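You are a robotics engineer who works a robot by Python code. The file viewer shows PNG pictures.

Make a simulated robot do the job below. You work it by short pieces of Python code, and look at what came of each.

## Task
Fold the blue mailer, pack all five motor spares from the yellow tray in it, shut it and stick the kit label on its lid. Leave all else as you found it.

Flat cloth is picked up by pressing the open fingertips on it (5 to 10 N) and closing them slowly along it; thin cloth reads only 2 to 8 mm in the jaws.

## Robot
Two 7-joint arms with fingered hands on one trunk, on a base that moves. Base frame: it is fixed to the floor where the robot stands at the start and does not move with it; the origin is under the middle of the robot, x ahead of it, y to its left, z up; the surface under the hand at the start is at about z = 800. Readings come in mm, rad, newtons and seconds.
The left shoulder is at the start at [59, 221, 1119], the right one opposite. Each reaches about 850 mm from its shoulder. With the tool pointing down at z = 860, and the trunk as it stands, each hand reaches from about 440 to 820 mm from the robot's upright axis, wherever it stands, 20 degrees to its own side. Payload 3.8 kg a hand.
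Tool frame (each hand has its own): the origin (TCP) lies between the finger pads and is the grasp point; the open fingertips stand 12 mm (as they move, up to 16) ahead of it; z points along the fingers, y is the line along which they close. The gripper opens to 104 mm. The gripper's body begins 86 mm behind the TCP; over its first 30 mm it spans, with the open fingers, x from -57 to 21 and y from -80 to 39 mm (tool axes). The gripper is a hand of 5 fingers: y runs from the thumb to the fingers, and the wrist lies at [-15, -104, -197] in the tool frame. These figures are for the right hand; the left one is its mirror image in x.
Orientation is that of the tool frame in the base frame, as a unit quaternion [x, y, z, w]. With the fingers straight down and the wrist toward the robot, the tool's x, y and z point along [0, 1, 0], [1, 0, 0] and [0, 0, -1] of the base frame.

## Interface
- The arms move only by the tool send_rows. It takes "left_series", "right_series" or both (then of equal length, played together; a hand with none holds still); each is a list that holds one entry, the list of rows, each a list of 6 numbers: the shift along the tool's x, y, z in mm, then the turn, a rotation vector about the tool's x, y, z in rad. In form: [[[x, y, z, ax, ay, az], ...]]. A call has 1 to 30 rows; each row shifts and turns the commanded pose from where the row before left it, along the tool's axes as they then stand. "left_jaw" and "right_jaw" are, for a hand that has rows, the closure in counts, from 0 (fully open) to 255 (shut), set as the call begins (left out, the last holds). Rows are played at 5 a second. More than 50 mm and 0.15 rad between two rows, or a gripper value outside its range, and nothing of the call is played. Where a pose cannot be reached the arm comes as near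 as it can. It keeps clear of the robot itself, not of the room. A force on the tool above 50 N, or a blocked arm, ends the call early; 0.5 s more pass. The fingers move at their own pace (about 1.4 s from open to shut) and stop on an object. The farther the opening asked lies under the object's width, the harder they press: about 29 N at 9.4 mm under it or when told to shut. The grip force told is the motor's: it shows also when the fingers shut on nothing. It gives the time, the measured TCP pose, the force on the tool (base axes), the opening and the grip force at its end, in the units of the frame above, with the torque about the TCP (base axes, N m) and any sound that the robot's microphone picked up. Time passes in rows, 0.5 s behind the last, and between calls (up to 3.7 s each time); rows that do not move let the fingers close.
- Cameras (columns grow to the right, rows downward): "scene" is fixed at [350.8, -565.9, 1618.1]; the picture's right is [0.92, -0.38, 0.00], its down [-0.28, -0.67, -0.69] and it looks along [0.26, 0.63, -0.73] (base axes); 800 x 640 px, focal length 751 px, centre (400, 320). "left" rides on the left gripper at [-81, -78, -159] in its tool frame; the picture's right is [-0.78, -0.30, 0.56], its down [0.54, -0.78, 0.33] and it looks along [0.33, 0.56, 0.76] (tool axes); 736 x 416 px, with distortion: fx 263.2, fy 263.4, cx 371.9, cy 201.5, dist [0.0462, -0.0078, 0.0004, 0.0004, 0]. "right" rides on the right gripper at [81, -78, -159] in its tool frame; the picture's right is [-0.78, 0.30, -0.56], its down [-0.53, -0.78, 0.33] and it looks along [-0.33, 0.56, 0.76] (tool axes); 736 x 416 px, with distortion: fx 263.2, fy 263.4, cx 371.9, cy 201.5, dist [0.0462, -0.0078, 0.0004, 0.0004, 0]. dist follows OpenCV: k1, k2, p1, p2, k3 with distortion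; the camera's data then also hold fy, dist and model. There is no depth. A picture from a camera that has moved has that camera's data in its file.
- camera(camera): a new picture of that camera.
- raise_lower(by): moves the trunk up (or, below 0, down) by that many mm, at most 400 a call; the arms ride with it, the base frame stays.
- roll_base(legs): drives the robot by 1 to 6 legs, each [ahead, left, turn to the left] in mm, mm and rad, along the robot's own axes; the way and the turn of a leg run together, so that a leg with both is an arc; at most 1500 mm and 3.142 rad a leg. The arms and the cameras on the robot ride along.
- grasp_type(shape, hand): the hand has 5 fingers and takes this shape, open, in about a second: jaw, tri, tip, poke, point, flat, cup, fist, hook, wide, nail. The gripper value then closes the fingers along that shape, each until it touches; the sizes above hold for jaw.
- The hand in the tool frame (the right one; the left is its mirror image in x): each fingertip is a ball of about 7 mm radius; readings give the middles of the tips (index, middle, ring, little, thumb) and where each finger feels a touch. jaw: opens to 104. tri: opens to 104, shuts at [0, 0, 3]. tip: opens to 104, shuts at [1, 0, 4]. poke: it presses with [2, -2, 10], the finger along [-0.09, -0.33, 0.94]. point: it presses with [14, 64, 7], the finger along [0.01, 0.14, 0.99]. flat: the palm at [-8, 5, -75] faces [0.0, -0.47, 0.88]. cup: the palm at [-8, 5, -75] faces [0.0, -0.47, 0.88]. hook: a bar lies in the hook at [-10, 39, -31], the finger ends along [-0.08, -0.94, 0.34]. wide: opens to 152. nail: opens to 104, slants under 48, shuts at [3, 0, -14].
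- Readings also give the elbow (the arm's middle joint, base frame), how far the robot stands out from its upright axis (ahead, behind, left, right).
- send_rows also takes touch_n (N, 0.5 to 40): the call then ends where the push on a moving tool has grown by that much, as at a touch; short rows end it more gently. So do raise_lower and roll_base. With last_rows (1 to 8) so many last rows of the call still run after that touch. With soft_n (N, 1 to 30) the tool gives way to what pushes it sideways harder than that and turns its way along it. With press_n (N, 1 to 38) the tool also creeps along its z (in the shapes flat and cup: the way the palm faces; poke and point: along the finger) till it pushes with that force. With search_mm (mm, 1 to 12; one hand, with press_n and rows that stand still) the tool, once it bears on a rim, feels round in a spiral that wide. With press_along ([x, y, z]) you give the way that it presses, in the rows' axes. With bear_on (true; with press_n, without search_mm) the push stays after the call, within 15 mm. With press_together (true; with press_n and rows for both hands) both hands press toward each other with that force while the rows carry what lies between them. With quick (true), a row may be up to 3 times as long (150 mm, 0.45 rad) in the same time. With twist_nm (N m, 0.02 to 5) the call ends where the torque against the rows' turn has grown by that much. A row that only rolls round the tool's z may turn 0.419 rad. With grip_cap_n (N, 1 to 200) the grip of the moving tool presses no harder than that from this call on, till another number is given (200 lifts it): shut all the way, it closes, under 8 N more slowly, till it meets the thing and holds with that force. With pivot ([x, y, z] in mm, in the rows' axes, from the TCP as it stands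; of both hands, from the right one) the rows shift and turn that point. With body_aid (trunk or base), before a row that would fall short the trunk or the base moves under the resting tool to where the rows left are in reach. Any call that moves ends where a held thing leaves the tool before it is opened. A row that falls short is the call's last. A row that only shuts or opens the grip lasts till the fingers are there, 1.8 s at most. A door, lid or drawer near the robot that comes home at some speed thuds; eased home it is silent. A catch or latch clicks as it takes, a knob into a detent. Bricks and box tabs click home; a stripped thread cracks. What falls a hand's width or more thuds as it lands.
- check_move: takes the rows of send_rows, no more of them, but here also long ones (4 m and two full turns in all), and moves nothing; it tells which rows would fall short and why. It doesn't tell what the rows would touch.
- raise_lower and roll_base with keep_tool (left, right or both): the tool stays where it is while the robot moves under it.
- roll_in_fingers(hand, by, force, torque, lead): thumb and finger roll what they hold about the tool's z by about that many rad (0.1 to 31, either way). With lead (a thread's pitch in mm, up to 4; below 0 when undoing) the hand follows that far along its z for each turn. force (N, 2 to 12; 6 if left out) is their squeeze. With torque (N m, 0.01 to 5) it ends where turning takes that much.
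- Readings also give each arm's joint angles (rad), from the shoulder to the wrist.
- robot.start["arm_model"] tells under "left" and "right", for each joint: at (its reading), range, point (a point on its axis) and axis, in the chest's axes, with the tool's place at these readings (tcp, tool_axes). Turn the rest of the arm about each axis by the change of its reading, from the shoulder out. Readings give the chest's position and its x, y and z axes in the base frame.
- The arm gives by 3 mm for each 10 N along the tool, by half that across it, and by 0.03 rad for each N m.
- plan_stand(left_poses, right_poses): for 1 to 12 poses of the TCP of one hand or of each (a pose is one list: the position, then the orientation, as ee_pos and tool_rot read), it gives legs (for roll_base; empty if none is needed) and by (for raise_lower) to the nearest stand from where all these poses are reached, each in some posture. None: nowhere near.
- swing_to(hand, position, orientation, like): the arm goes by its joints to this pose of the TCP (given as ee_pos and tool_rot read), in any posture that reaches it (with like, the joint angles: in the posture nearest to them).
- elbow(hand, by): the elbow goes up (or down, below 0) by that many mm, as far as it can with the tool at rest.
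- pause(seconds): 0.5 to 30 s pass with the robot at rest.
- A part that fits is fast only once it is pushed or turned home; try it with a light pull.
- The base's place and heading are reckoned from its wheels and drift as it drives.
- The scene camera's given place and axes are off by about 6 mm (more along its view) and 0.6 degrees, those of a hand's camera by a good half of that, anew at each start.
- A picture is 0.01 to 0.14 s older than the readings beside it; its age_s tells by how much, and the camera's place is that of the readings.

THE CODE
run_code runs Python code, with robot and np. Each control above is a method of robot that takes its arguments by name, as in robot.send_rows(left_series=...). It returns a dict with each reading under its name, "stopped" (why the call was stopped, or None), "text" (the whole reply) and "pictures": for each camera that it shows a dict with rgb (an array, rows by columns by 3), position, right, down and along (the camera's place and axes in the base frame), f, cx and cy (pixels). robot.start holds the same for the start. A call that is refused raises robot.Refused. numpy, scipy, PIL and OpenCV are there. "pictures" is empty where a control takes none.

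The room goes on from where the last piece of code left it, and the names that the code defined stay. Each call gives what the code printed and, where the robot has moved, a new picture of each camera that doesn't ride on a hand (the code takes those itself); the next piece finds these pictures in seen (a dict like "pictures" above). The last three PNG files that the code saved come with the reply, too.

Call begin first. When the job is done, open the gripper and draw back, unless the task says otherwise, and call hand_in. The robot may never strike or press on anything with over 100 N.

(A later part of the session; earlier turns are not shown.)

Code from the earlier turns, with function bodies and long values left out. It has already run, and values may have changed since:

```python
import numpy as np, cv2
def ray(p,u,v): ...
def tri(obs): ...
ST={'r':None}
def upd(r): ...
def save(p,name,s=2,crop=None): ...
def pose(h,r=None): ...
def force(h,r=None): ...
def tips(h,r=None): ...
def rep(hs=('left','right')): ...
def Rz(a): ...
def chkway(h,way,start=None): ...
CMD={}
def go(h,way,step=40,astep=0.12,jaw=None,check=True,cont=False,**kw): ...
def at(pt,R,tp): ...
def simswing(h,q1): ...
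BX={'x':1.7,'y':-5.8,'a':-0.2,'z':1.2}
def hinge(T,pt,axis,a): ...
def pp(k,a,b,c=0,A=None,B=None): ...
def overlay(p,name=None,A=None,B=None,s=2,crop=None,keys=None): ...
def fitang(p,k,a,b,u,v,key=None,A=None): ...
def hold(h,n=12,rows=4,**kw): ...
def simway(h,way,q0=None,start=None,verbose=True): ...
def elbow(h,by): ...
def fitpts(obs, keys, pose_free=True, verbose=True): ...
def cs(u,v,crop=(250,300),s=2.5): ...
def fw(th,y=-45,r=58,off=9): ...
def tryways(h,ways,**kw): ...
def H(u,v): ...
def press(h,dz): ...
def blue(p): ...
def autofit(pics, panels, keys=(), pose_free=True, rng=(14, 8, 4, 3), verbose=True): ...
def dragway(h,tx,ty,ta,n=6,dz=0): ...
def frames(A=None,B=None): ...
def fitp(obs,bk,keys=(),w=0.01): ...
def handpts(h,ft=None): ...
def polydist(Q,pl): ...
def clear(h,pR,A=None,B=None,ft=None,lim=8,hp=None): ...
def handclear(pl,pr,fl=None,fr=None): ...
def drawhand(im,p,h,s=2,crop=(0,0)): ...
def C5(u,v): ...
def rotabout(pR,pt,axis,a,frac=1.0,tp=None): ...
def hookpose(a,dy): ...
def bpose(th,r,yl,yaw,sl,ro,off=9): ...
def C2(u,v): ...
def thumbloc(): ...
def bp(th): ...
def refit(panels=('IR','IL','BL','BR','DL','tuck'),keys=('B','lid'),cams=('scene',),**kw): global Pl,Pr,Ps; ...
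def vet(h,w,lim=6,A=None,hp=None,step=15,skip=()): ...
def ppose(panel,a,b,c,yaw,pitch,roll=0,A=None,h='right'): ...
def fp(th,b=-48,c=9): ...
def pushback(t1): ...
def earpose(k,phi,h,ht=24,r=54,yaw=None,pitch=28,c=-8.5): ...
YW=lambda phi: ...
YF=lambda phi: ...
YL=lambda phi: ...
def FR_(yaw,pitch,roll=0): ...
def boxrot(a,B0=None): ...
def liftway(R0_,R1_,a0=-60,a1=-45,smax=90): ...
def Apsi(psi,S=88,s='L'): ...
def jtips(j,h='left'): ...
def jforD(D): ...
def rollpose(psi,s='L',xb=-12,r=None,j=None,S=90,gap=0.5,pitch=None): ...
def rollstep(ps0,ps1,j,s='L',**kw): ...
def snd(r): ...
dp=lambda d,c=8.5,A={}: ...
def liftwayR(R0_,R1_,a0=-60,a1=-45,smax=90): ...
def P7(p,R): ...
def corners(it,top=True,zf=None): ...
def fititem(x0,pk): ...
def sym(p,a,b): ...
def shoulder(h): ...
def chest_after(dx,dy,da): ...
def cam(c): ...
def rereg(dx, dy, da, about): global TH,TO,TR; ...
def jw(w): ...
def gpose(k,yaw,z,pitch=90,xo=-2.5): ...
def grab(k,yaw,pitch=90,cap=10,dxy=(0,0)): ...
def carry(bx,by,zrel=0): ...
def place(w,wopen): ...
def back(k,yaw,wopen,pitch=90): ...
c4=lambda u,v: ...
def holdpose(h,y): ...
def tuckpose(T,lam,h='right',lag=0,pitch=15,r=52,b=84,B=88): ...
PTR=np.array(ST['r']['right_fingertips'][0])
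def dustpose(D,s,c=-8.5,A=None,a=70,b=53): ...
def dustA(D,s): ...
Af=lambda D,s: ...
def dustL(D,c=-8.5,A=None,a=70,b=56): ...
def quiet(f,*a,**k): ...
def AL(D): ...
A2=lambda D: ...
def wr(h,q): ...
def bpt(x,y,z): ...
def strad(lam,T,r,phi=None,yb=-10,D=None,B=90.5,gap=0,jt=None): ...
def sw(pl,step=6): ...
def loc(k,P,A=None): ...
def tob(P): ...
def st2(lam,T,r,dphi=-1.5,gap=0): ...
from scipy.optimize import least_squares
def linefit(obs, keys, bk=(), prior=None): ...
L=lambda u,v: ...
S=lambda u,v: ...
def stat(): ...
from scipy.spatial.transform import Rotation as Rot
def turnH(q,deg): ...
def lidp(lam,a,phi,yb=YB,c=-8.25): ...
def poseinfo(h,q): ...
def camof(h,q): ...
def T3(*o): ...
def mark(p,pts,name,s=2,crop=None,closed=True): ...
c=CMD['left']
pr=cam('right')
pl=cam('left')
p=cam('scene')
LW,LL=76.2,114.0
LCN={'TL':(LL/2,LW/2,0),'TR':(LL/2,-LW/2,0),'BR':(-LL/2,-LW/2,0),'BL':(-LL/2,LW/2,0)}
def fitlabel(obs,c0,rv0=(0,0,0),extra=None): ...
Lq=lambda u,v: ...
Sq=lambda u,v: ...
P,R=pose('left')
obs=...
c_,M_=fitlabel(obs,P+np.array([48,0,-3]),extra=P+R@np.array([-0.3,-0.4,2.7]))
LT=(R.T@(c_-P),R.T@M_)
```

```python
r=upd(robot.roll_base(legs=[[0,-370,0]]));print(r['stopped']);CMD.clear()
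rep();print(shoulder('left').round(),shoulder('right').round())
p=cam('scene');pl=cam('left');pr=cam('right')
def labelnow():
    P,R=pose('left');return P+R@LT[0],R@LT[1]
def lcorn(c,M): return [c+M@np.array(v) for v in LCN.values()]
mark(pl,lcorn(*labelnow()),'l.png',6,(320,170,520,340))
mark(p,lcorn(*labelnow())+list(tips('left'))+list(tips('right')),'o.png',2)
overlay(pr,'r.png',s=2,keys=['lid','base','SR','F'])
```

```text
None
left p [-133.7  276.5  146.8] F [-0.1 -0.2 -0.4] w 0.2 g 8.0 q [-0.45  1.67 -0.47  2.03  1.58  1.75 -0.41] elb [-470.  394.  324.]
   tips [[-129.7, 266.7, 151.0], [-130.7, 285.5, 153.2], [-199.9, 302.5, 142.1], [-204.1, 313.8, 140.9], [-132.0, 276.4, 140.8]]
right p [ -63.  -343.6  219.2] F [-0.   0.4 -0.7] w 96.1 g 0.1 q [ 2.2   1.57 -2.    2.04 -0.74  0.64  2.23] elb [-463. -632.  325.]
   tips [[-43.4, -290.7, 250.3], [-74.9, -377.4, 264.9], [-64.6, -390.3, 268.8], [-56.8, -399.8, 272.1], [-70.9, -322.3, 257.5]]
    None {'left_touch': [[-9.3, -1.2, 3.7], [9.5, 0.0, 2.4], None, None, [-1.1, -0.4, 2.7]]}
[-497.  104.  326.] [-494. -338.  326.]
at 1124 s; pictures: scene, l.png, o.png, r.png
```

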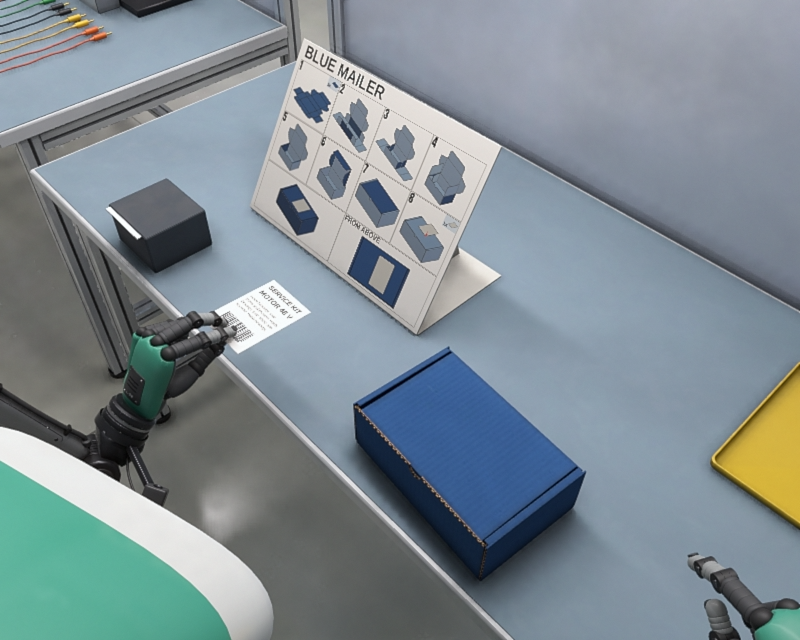

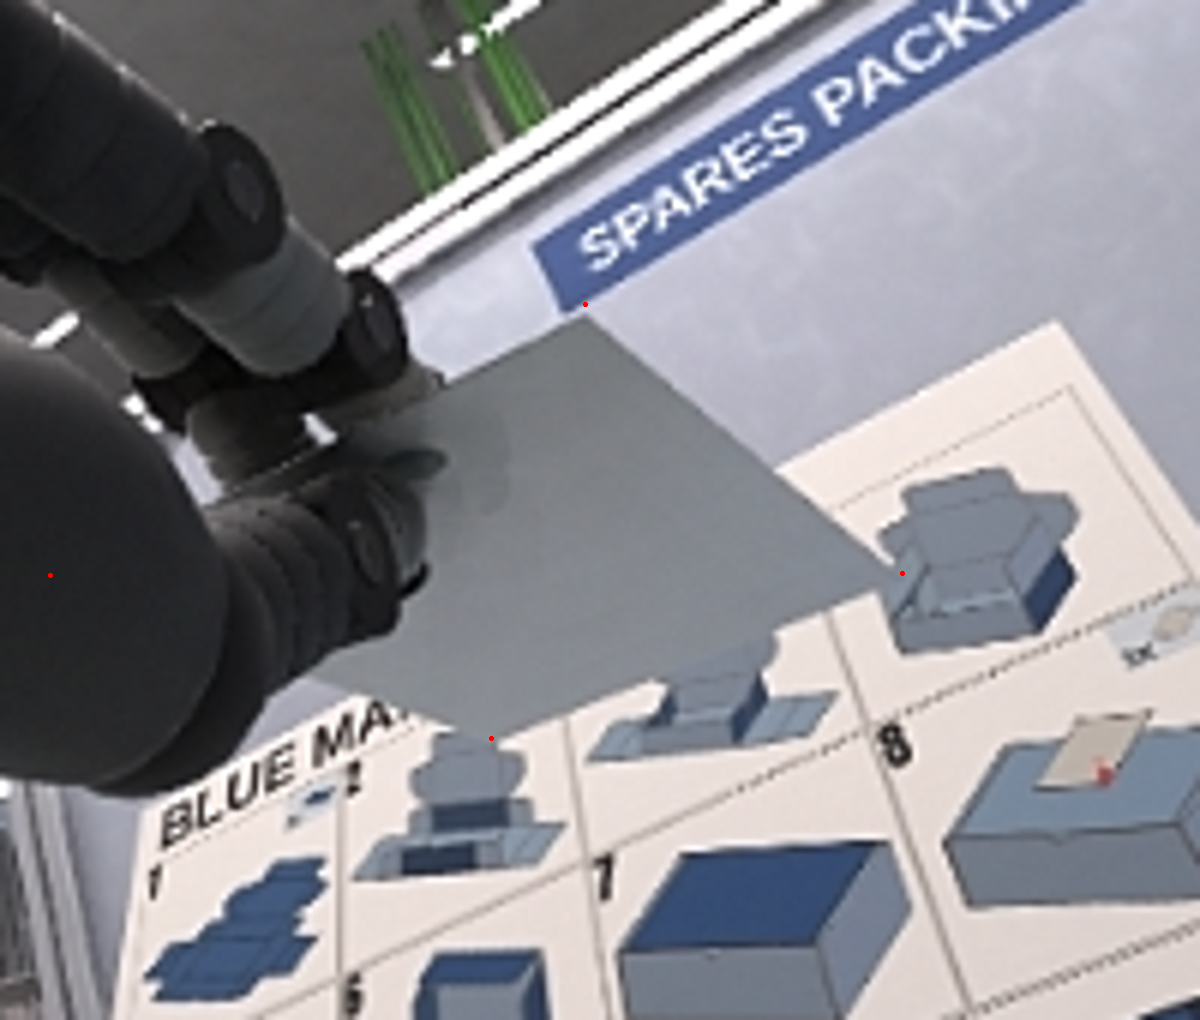

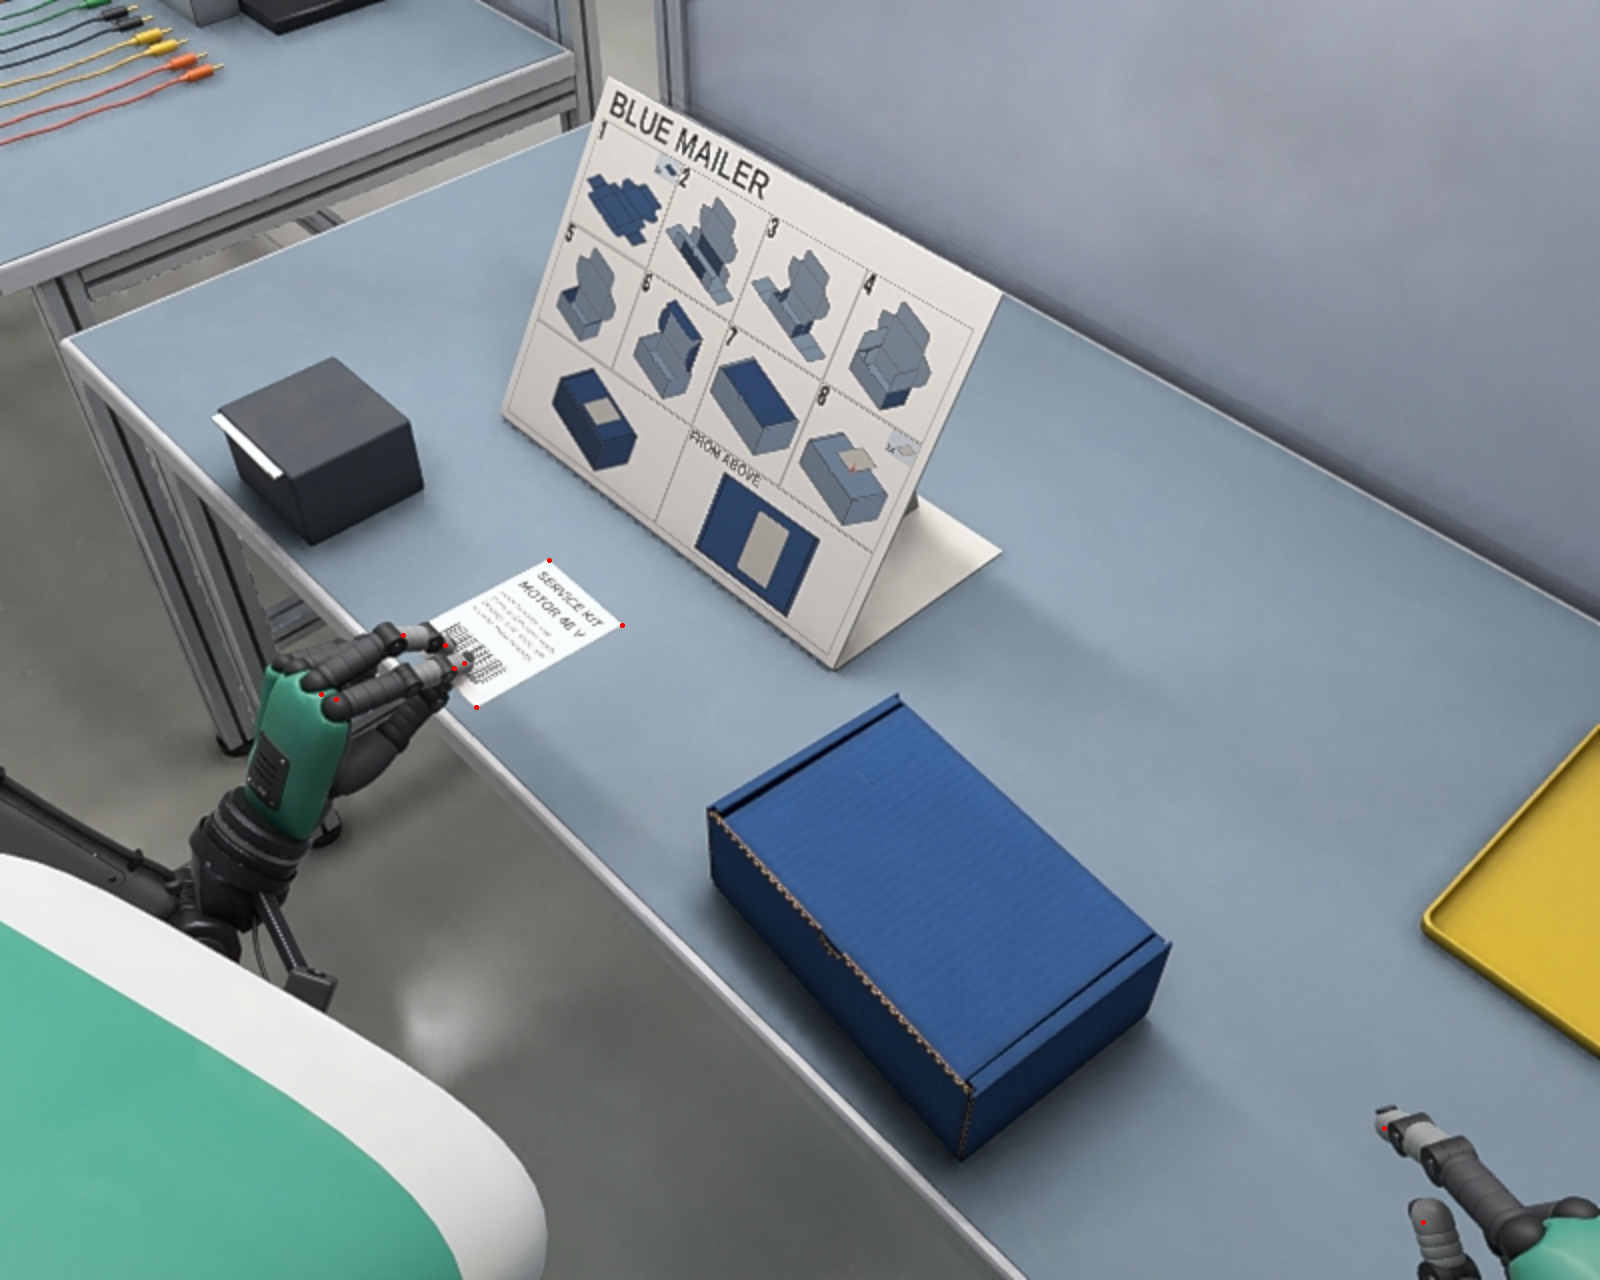

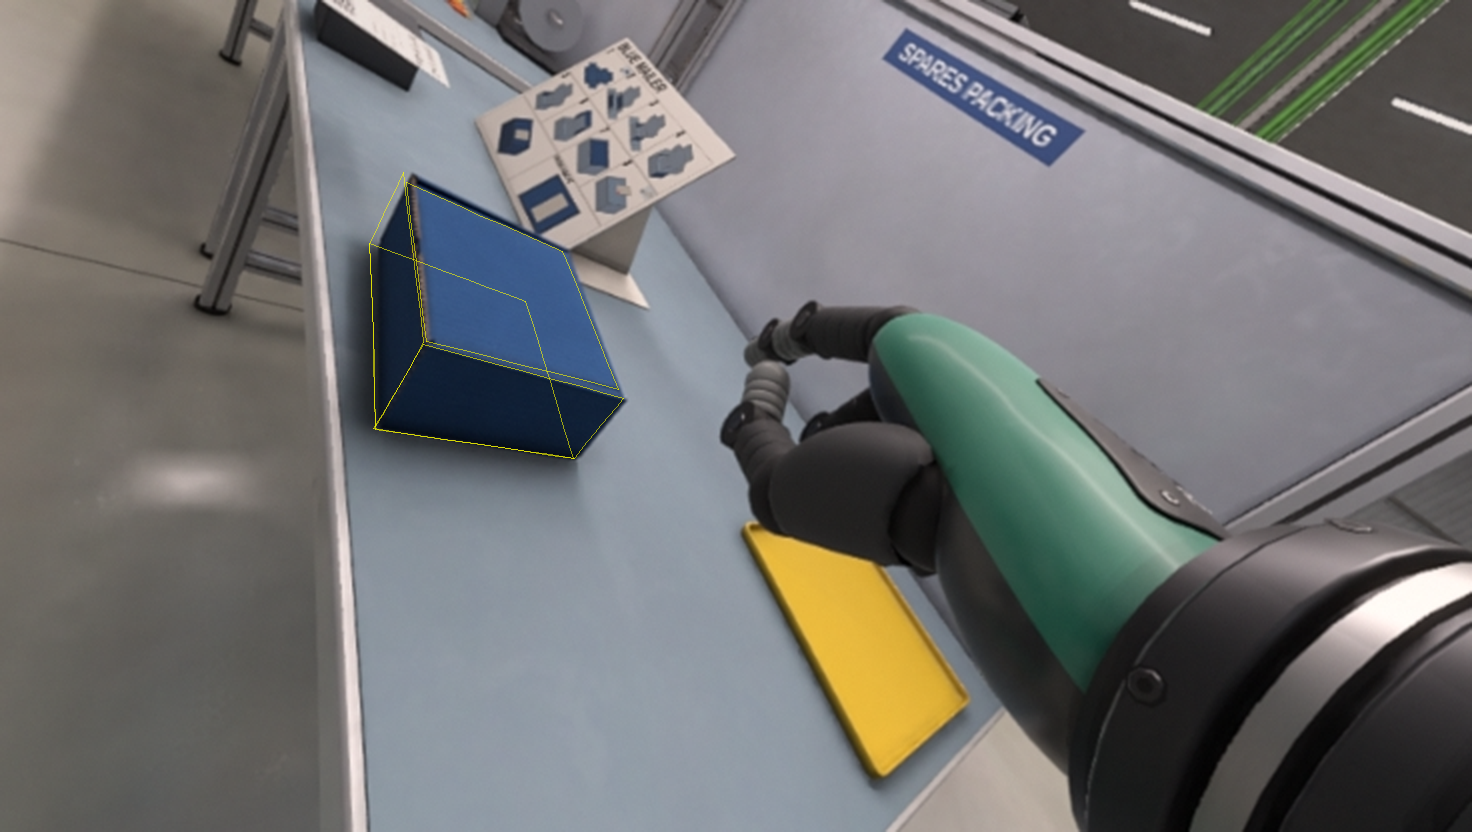

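```python
def fitbox(obs):
    def res(x):
        r=[]
        for pic,pt,uv in obs:
            P=Rz(x[2])@np.array(pt,float)+[x[0],x[1],0];d=ray(pic,*uv);d/=np.linalg.norm(d);v=P-pic['position'];r+=list(v-d*(v@d))
        return np.array(r)
    s=least_squares(res,[BX['x'],BX['y'],BX['a']]);print(s.x.round(2),'rms',np.sqrt(np.mean(s.fun**2)).round(2));return s.x
hx,hy,hz=77,122,84.5
ob=[(p,(hx,hy,hz),H(899,694)),(p,(hx,-hy,hz),H(1172,943)),(p,(-hx,-hy,hz),H(974,1097)),(p,(-hx,hy,hz),H(707,807)),(p,(-hx,-hy,0),H(961,1160)),(p,(hx,-hy,0),H(1149,1013)),(p,(-hx,hy,0),H(711,877))]
xs=fitbox(ob)
obr=[(pr,(hx,-hy,hz),H(627,399)),(pr,(hx,-hy,0),H(575,459)),(pr,(-hx,-hy,0),H(376,429)),(pr,(-hx,-hy,hz),H(427,345)),(pr,(-hx,hy,hz),H(413,174))]
xr=fitbox(obr)
BX.update({'x':xs[0],'y':xs[1],'a':xs[2]})
ZL=83.6   # lid top near the far edge
def labpose(theta,h,dx=0,dy=0,da=0):
    # far edge centre at box (57,-19.6), h above lid, label tilted by theta (far end down)
    M=Rz(BX['a']+da)@Rot.from_euler('y',theta,degrees=True).as_matrix()
    c=bpt(57+dx,-19.6+dy,ZL+h)-M@np.array([LL/2,0,0])
    R=M@LT[1].T;return (c-R@LT[0],R)
q=labpose(20,0);print(poseinfo('left',q),tob(q[0]).round(1))
wl=[(np.array([-80,130,170.]),FR_(-3,8)),labpose(20,45),labpose(20,15)]
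print(chkway('left',wl+[q,(q[0]+np.array([-45,4,8]),q[1])]))
qr=at(bpt(49,-19.6,ZL+3+7.5),FR_(70,80),PTR)
print(chkway('right',[(np.array([20,-200,200.]),FR_(65,70)),(qr[0]+np.array([0,0,40]),qr[1]),qr]),poseinfo('right',qr))
```

```text
[ 6.32 -5.81 -5.38] rms 1.28
[ 5.28 -6.29 -5.7 ] rms 0.83
('tcp', array([-37., -20., 120.]), 'yaw', -7, 'pit', 15, 'wr', array([-251.,   11.,   68.]), 368) [-41.4 -18.6 119.8]
(True, 'every row is in reach')
(True, 'every row is in reach') ('tcp', array([ 44., -97.,  80.]), 'yaw', 70, 'pit', 80, 'wr', array([  11., -230.,  256.]), 522)
at 1124 s; pictures: scene
```

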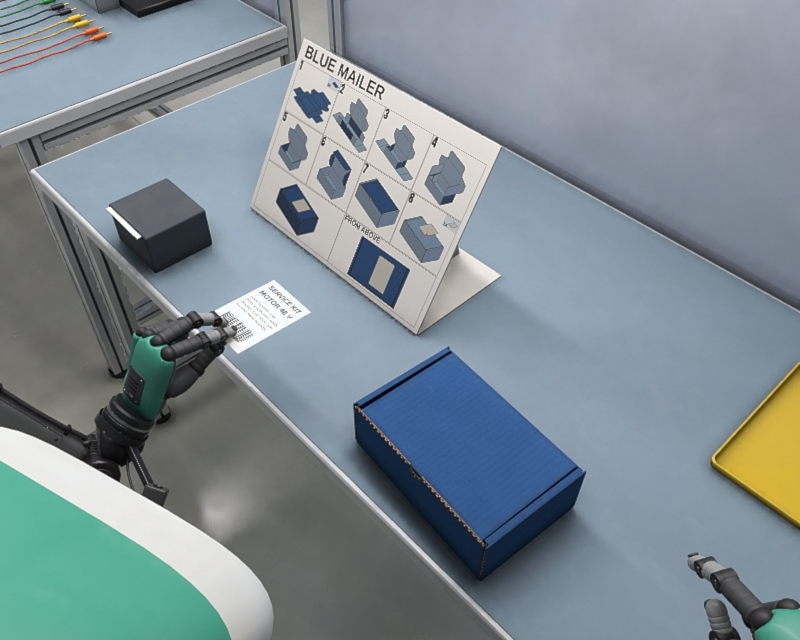

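```python
BX.update({'x':5.8,'y':-6.0,'a':-5.5});ZL=83.9
wl=[(np.array([-80,130,170.]),FR_(-3,8)),labpose(20,45),labpose(20,15)]
go('left',wl[:2],step=25,astep=0.08)
go('left',wl[2:],step=8,cont=True)
qr=at(bpt(49,-19.6,ZL+3+7.5),FR_(70,80),PTR)
go('right',[(np.array([20,-220,200.]),FR_(65,70)),(qr[0]+np.array([25,-50,45]),qr[1])],step=30)
rep()
p=cam('scene');pl=cam('left');pr=cam('right')
tgt=[bpt(a,-19.6+b,ZL-(57-a)*0.027) for a,b,_ in LCN.values()]
boxc=[bpt(a*hx,b*hy,hz) for a in (1,-1) for b in (1,-1)]
pts=lambda:lcorn(*labelnow())+boxc
mark(pl,pts(),'l.png',4,(270,130,620,400))
mark(p,pts(),'o.png',4,(330,320,630,600))
mark(pr,pts(),'r.png',3,(100,0,500,330))
```

```text
left p [-37.8 -21.  136.5] F [-0.4 -0.2 -0.5] w 0.2 g 7.9 q [ 0.19  0.62 -0.74  2.12  1.6   0.84 -1.26] elb [-470.  258.   79.]
   tips [[-33.7, -30.9, 140.2], [-32.4, -12.1, 141.2], [-100.2, 11.6, 147.0], [-103.5, 23.2, 146.2], [-37.7, -21.6, 130.3]]
right p [  68.8 -147.2  126.8] F [ 0.2  0.2 -0.2] w 96.1 g 0.0 q [ 1.93  0.53 -1.96  1.27 -0.7   0.7   2.26] elb [-233. -461.  365.]
   tips [[77.3, -84.2, 136.9], [72.1, -165.8, 181.7], [86.0, -174.3, 187.0], [96.3, -180.3, 191.2], [60.4, -116.8, 158.2]]
    None {'left_touch': [[-8.6, -1.1, 3.4], [8.4, 0.2, 2.0], None, None, [-0.2, -1.4, 2.8]]}
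at 1132 s; pictures: scene, l.png, o.png, r.png
```

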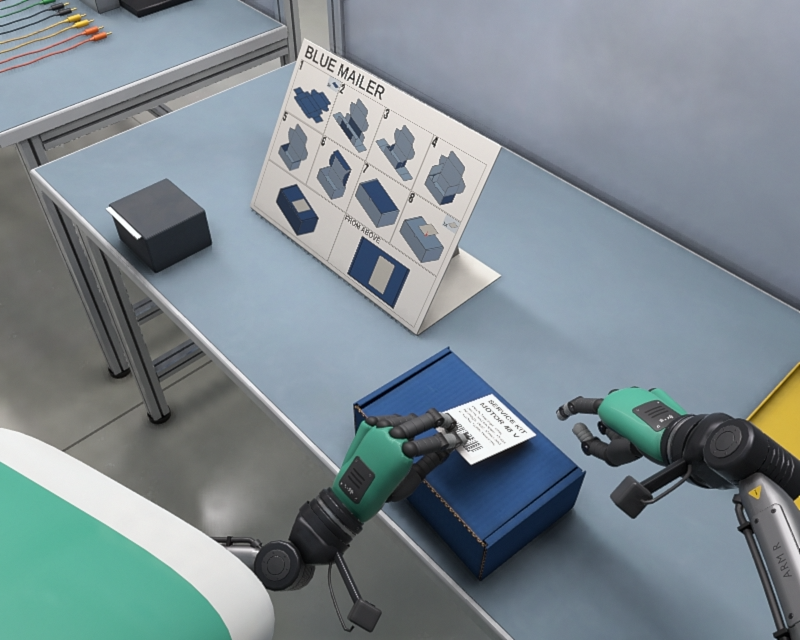

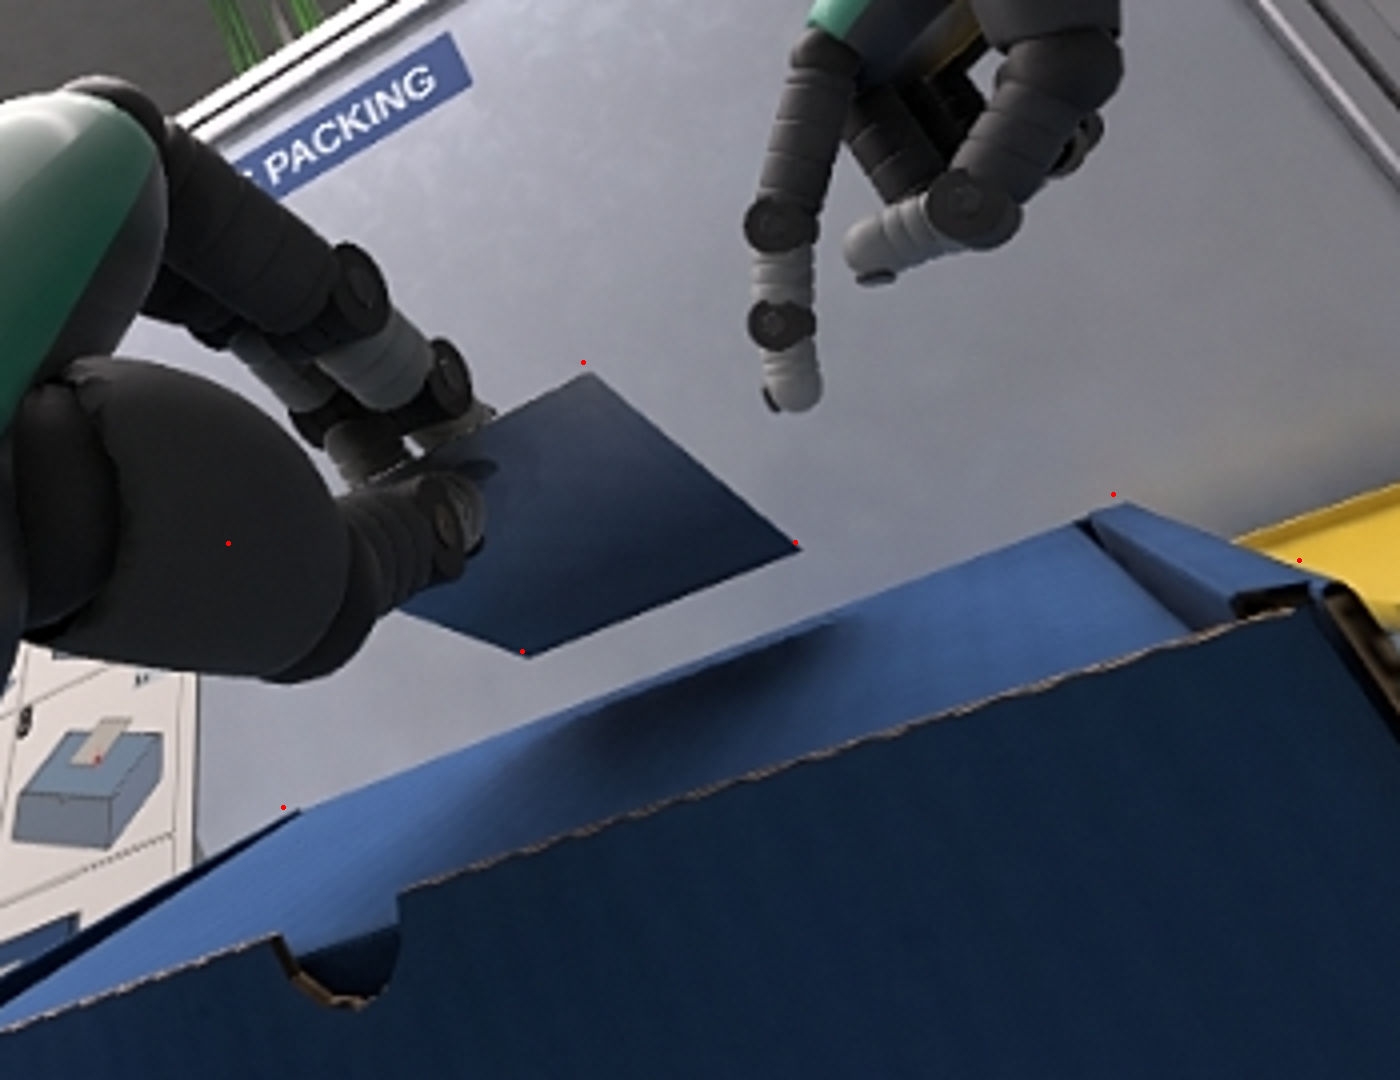

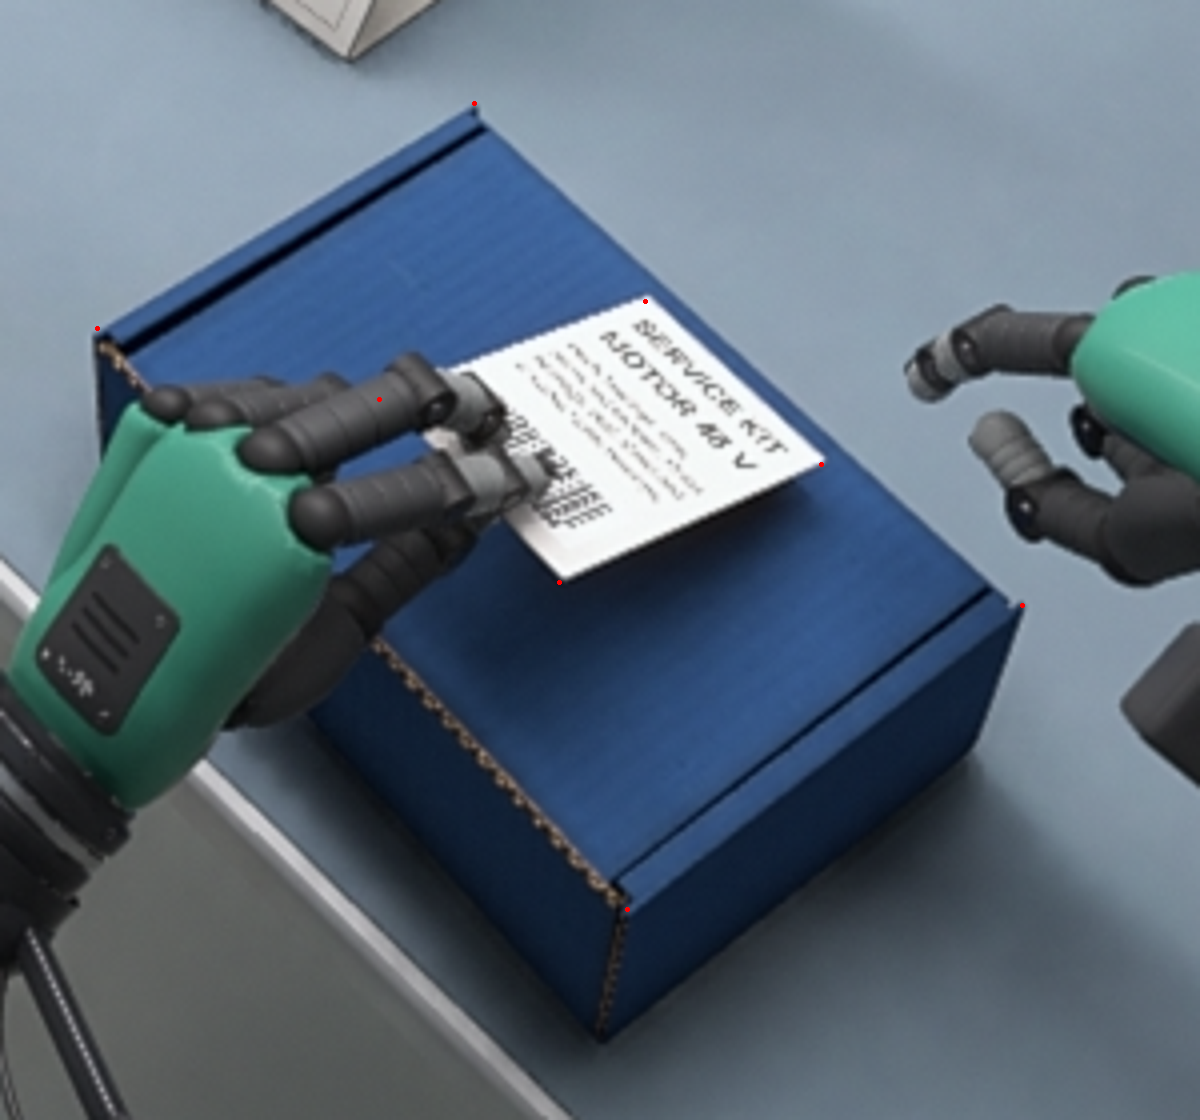

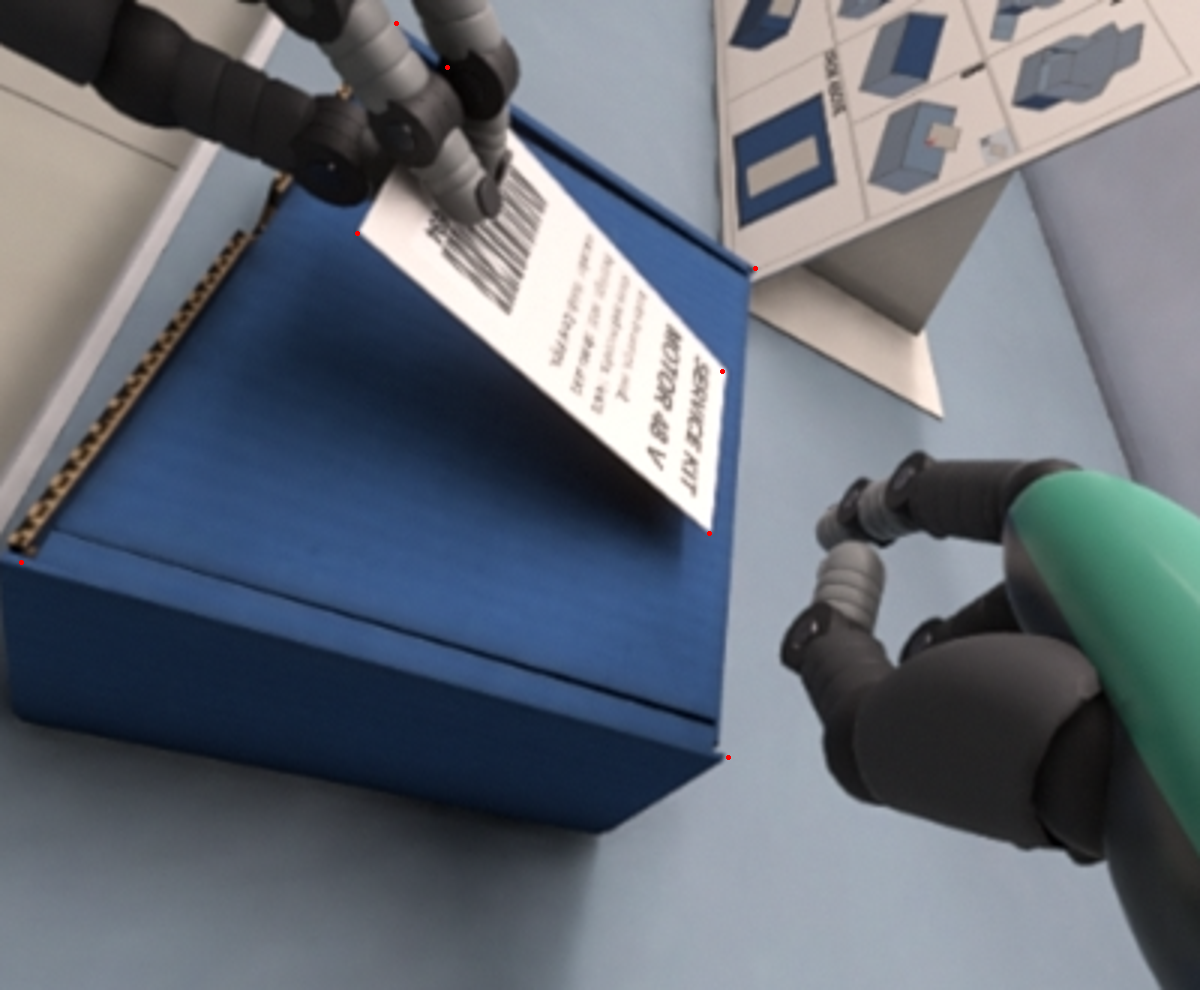

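```python
Lq=lambda u,v:cs(u,v,(270,130),4);Sq=lambda u,v:cs(u,v,(330,320),4);Rq=lambda u,v:cs(u,v,(100,0),3)
Q={'TL':[(pl,*Lq(528,658)),(p,*Sq(649,295)),(pr,*Rq(727,370))],'TR':[(pl,*Lq(802,549)),(p,*Sq(826,458)),(pr,*Rq(712,532))],'BR':[(pl,*Lq(591,372)),(p,*Sq(563,580)),(pr,*Rq(358,231))],
 'lidBR':[(pl,*Lq(1078,524)),(p,*Sq(986,587)),(pr,*Rq(716,718))],'boxBL':[(pl,*Lq(300,810)),(p,*Sq(476,106)),(pr,*Rq(755,269))],'boxBR':[(pl,*Lq(1126,502)),(p,*Sq(1024,603)),(pr,*Rq(724,757))],'boxFR':[(pl,*Lq(1333,581)),(p,*Sq(632,905)),(pr,*Rq(33,562))]}
for k,o in Q.items():
    a=tri(o);b=tri(o[1:]);print(k,tob(a[0]).round(1),np.round(a[1],1),tob(b[0]).round(1))
```

```text
TL [58.7 19.6 99.2] [1.5 0.6 1.5] [ 57.3  18.3 101.9]
TR [ 58.7 -57.1  98.9] [1.4 1.  1.3] [ 57.4 -57.9 101.4]
BR [-49.8 -58.  138.6] [1.2 0.8 1.4] [-50.4 -59.2 141.2]
lidBR [  73.6 -111.    82.5] [1.8 1.  1.4] [  70.4 -112.7   88.4]
boxBL [ 77.3 119.9  83.6] [3.1 1.5 1.7] [ 76.4 120.8  84.7]
boxBR [  77.6 -122.    82.8] [1.6 1.5 1.2] [  75.8 -122.5   86.3]
boxFR [ -75.6 -121.9   82.9] [2.  1.  1.4] [ -75.5 -121.9   85.4]
at 1132 s; pictures: none, as the robot has not moved
```

```python
go('left',[labpose(20,7,-0.5,-1.2),labpose(20,1.5,-0.5,-1.2)],step=3,cont=True)
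rep()
print([tob(c).round(1).tolist() for c in lcorn(*labelnow())])
p=cam('scene');pl=cam('left');pr=cam('right')
mark(pl,pts(),'l.png',5,(330,180,560,360))
mark(pr,pts(),'r.png',3,(100,0,500,330))
```

```text
left p [-37.7 -21.7 122.5] F [-0.  -0.6 -0.7] w 0.2 g 7.9 q [ 0.18  0.62 -0.76  2.08  1.56  0.85 -1.22] elb [-476.  255.   77.]
   tips [[-33.6, -31.7, 126.2], [-32.3, -12.8, 127.2], [-100.2, 10.8, 133.0], [-103.5, 22.4, 132.2], [-37.7, -22.3, 116.3]]
right p [  68.1 -146.4  123.7] F [-0.7 -0.2 -0.7] w 96.1 g 0.0 q [ 1.93  0.53 -1.96  1.27 -0.7   0.7   2.26] elb [-231. -464.  366.]
   tips [[76.6, -83.3, 133.8], [71.4, -165.0, 178.6], [85.2, -173.4, 183.9], [95.6, -179.4, 188.1], [59.6, -115.9, 155.1]]
    None {'left_touch': [[-8.5, -1.0, 4.3], [8.5, 0.8, 2.0], None, None, [-0.1, -1.2, 2.6]]}
[[56.4, 17.5, 86.1], [56.5, -58.7, 86.0], [-50.5, -59.0, 125.3], [-50.6, 17.2, 125.4]]
at 1133 s; pictures: scene, l.png, r.png
```

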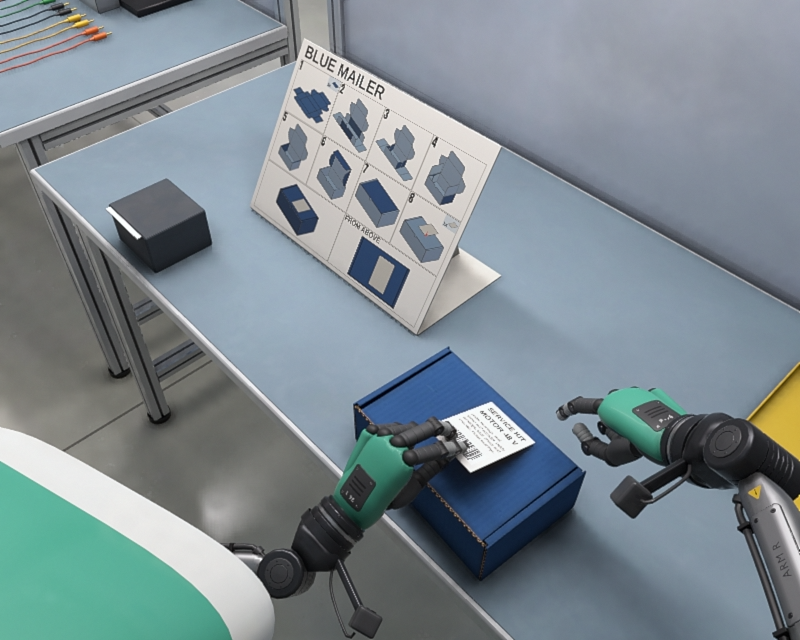

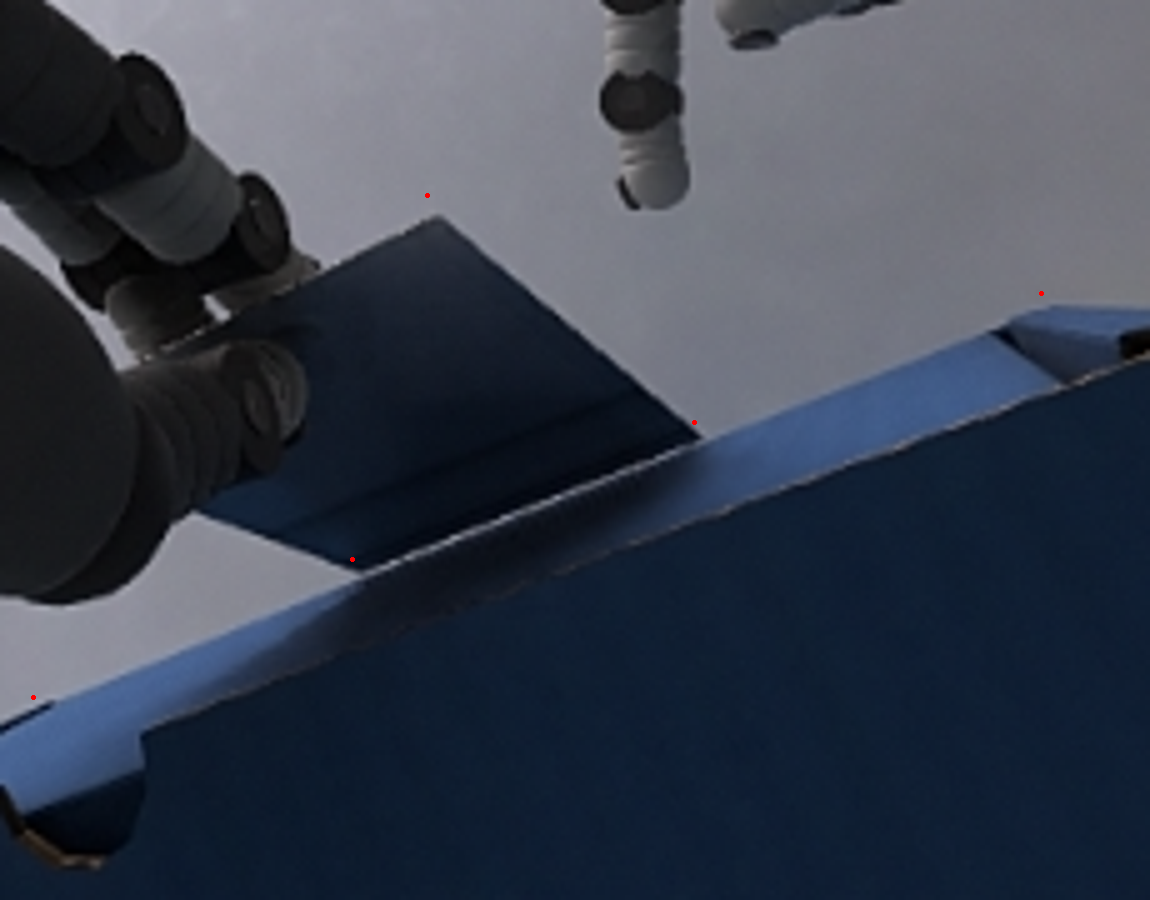

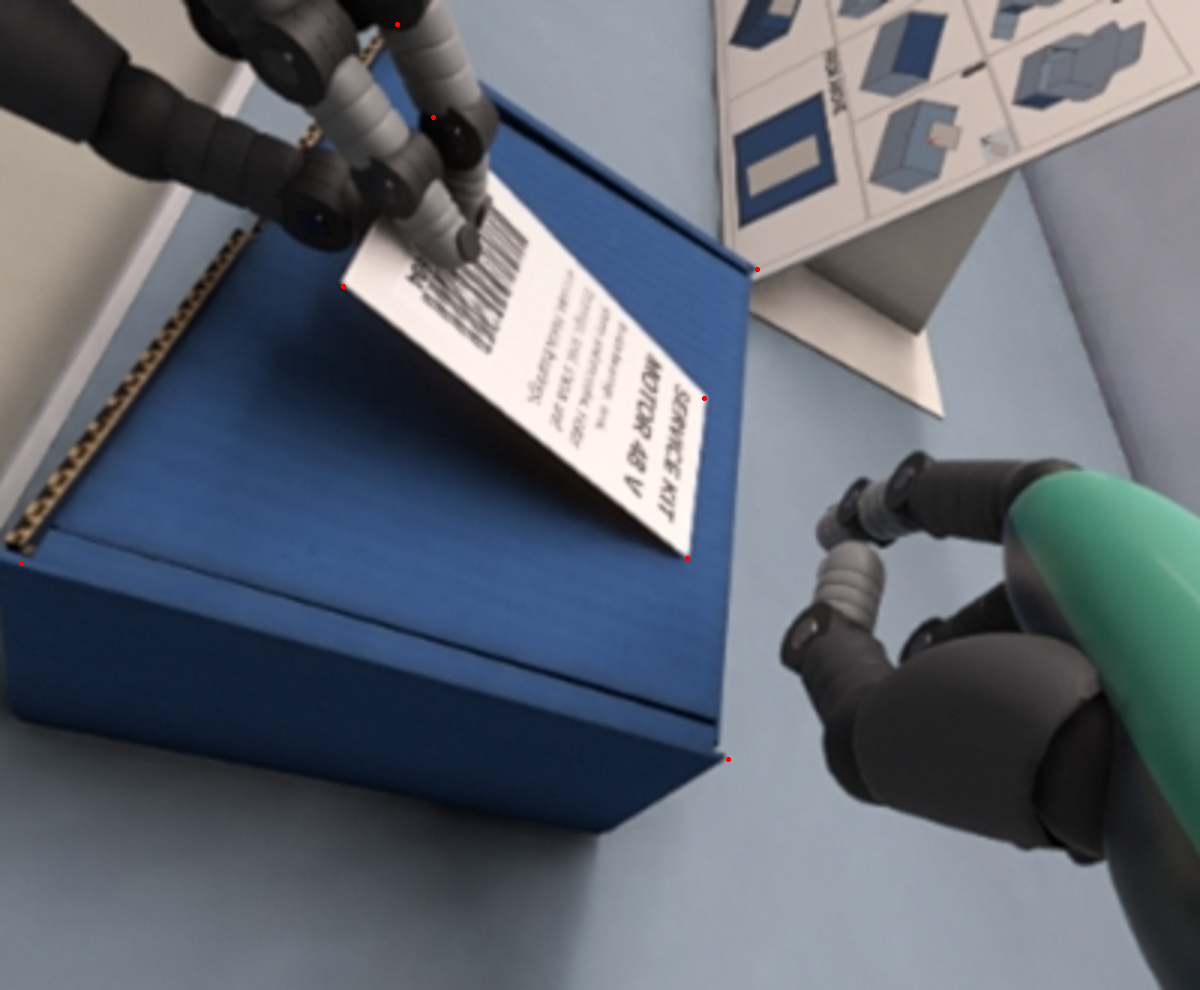

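```python
c=CMD['left'];go('left',[(c[0]+np.array([0,0,-3.]),c[1])],step=1,cont=True)
print(pose('left')[0].round(1),force('left').round(1),ST['r'].get('heard'))
Rr=FR_(70,80)
P,R=pose('right');PTn=R.T@(tips('right')[0]-P);print(PTn.round(1))
rp=lambda x,y,z:at(bpt(x,y,z),Rr,PTn)
go('right',[rp(52,-25,125),rp(49,-20,104)],step=12)
print(tob(tips('right')[0]).round(1))
go('right',[rp(49,-20,97)],step=2,cont=True)
print(tob(tips('right')[0]).round(1),force('right').round(1),ST['r'].get('right_touch'))
rep()
p=cam('scene');pl=cam('left');pr=cam('right')
save(pl,'l.png',5,(330,180,560,360))
save(pr,'r.png',3,(100,0,500,330))
```

```text
[-35.5 -22.3 119.4] [-0.8 -0.2  0.5] None
[13.8 62.9  0.6]
[ 49.4 -19.5 107.3]
[ 48.7 -20.3 100.5] [0.4 0.6 0.5] None
left p [-35.4 -22.2 119.3] F [ 0.7 -0.2  0.6] w 0.2 g 8.0 q [ 0.19  0.62 -0.76  2.07  1.54  0.85 -1.2 ] elb [-473.  255.   81.]
   tips [[-31.4, -32.2, 123.0], [-30.0, -13.3, 124.0], [-97.8, 10.5, 129.9], [-101.1, 22.1, 129.1], [-35.4, -22.8, 113.1]]
right p [ 44.4 -93.9  89.8] F [0.4 0.6 0.5] w 96.1 g 0.1 q [ 1.91  0.44 -2.03  1.34 -0.72  0.54  2.33] elb [-220. -441.  366.]
   tips [[52.4, -30.9, 100.5], [47.7, -113.0, 144.6], [61.5, -121.4, 149.8], [71.9, -127.3, 154.0], [35.6, -63.8, 121.4]]
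    None {'left_touch': [[-9.2, -0.9, 3.6], [8.8, 1.0, 2.3], None, None, [-0.6, -1.0, 3.0]]}
at 1137 s; pictures: scene, l.png, r.png
```

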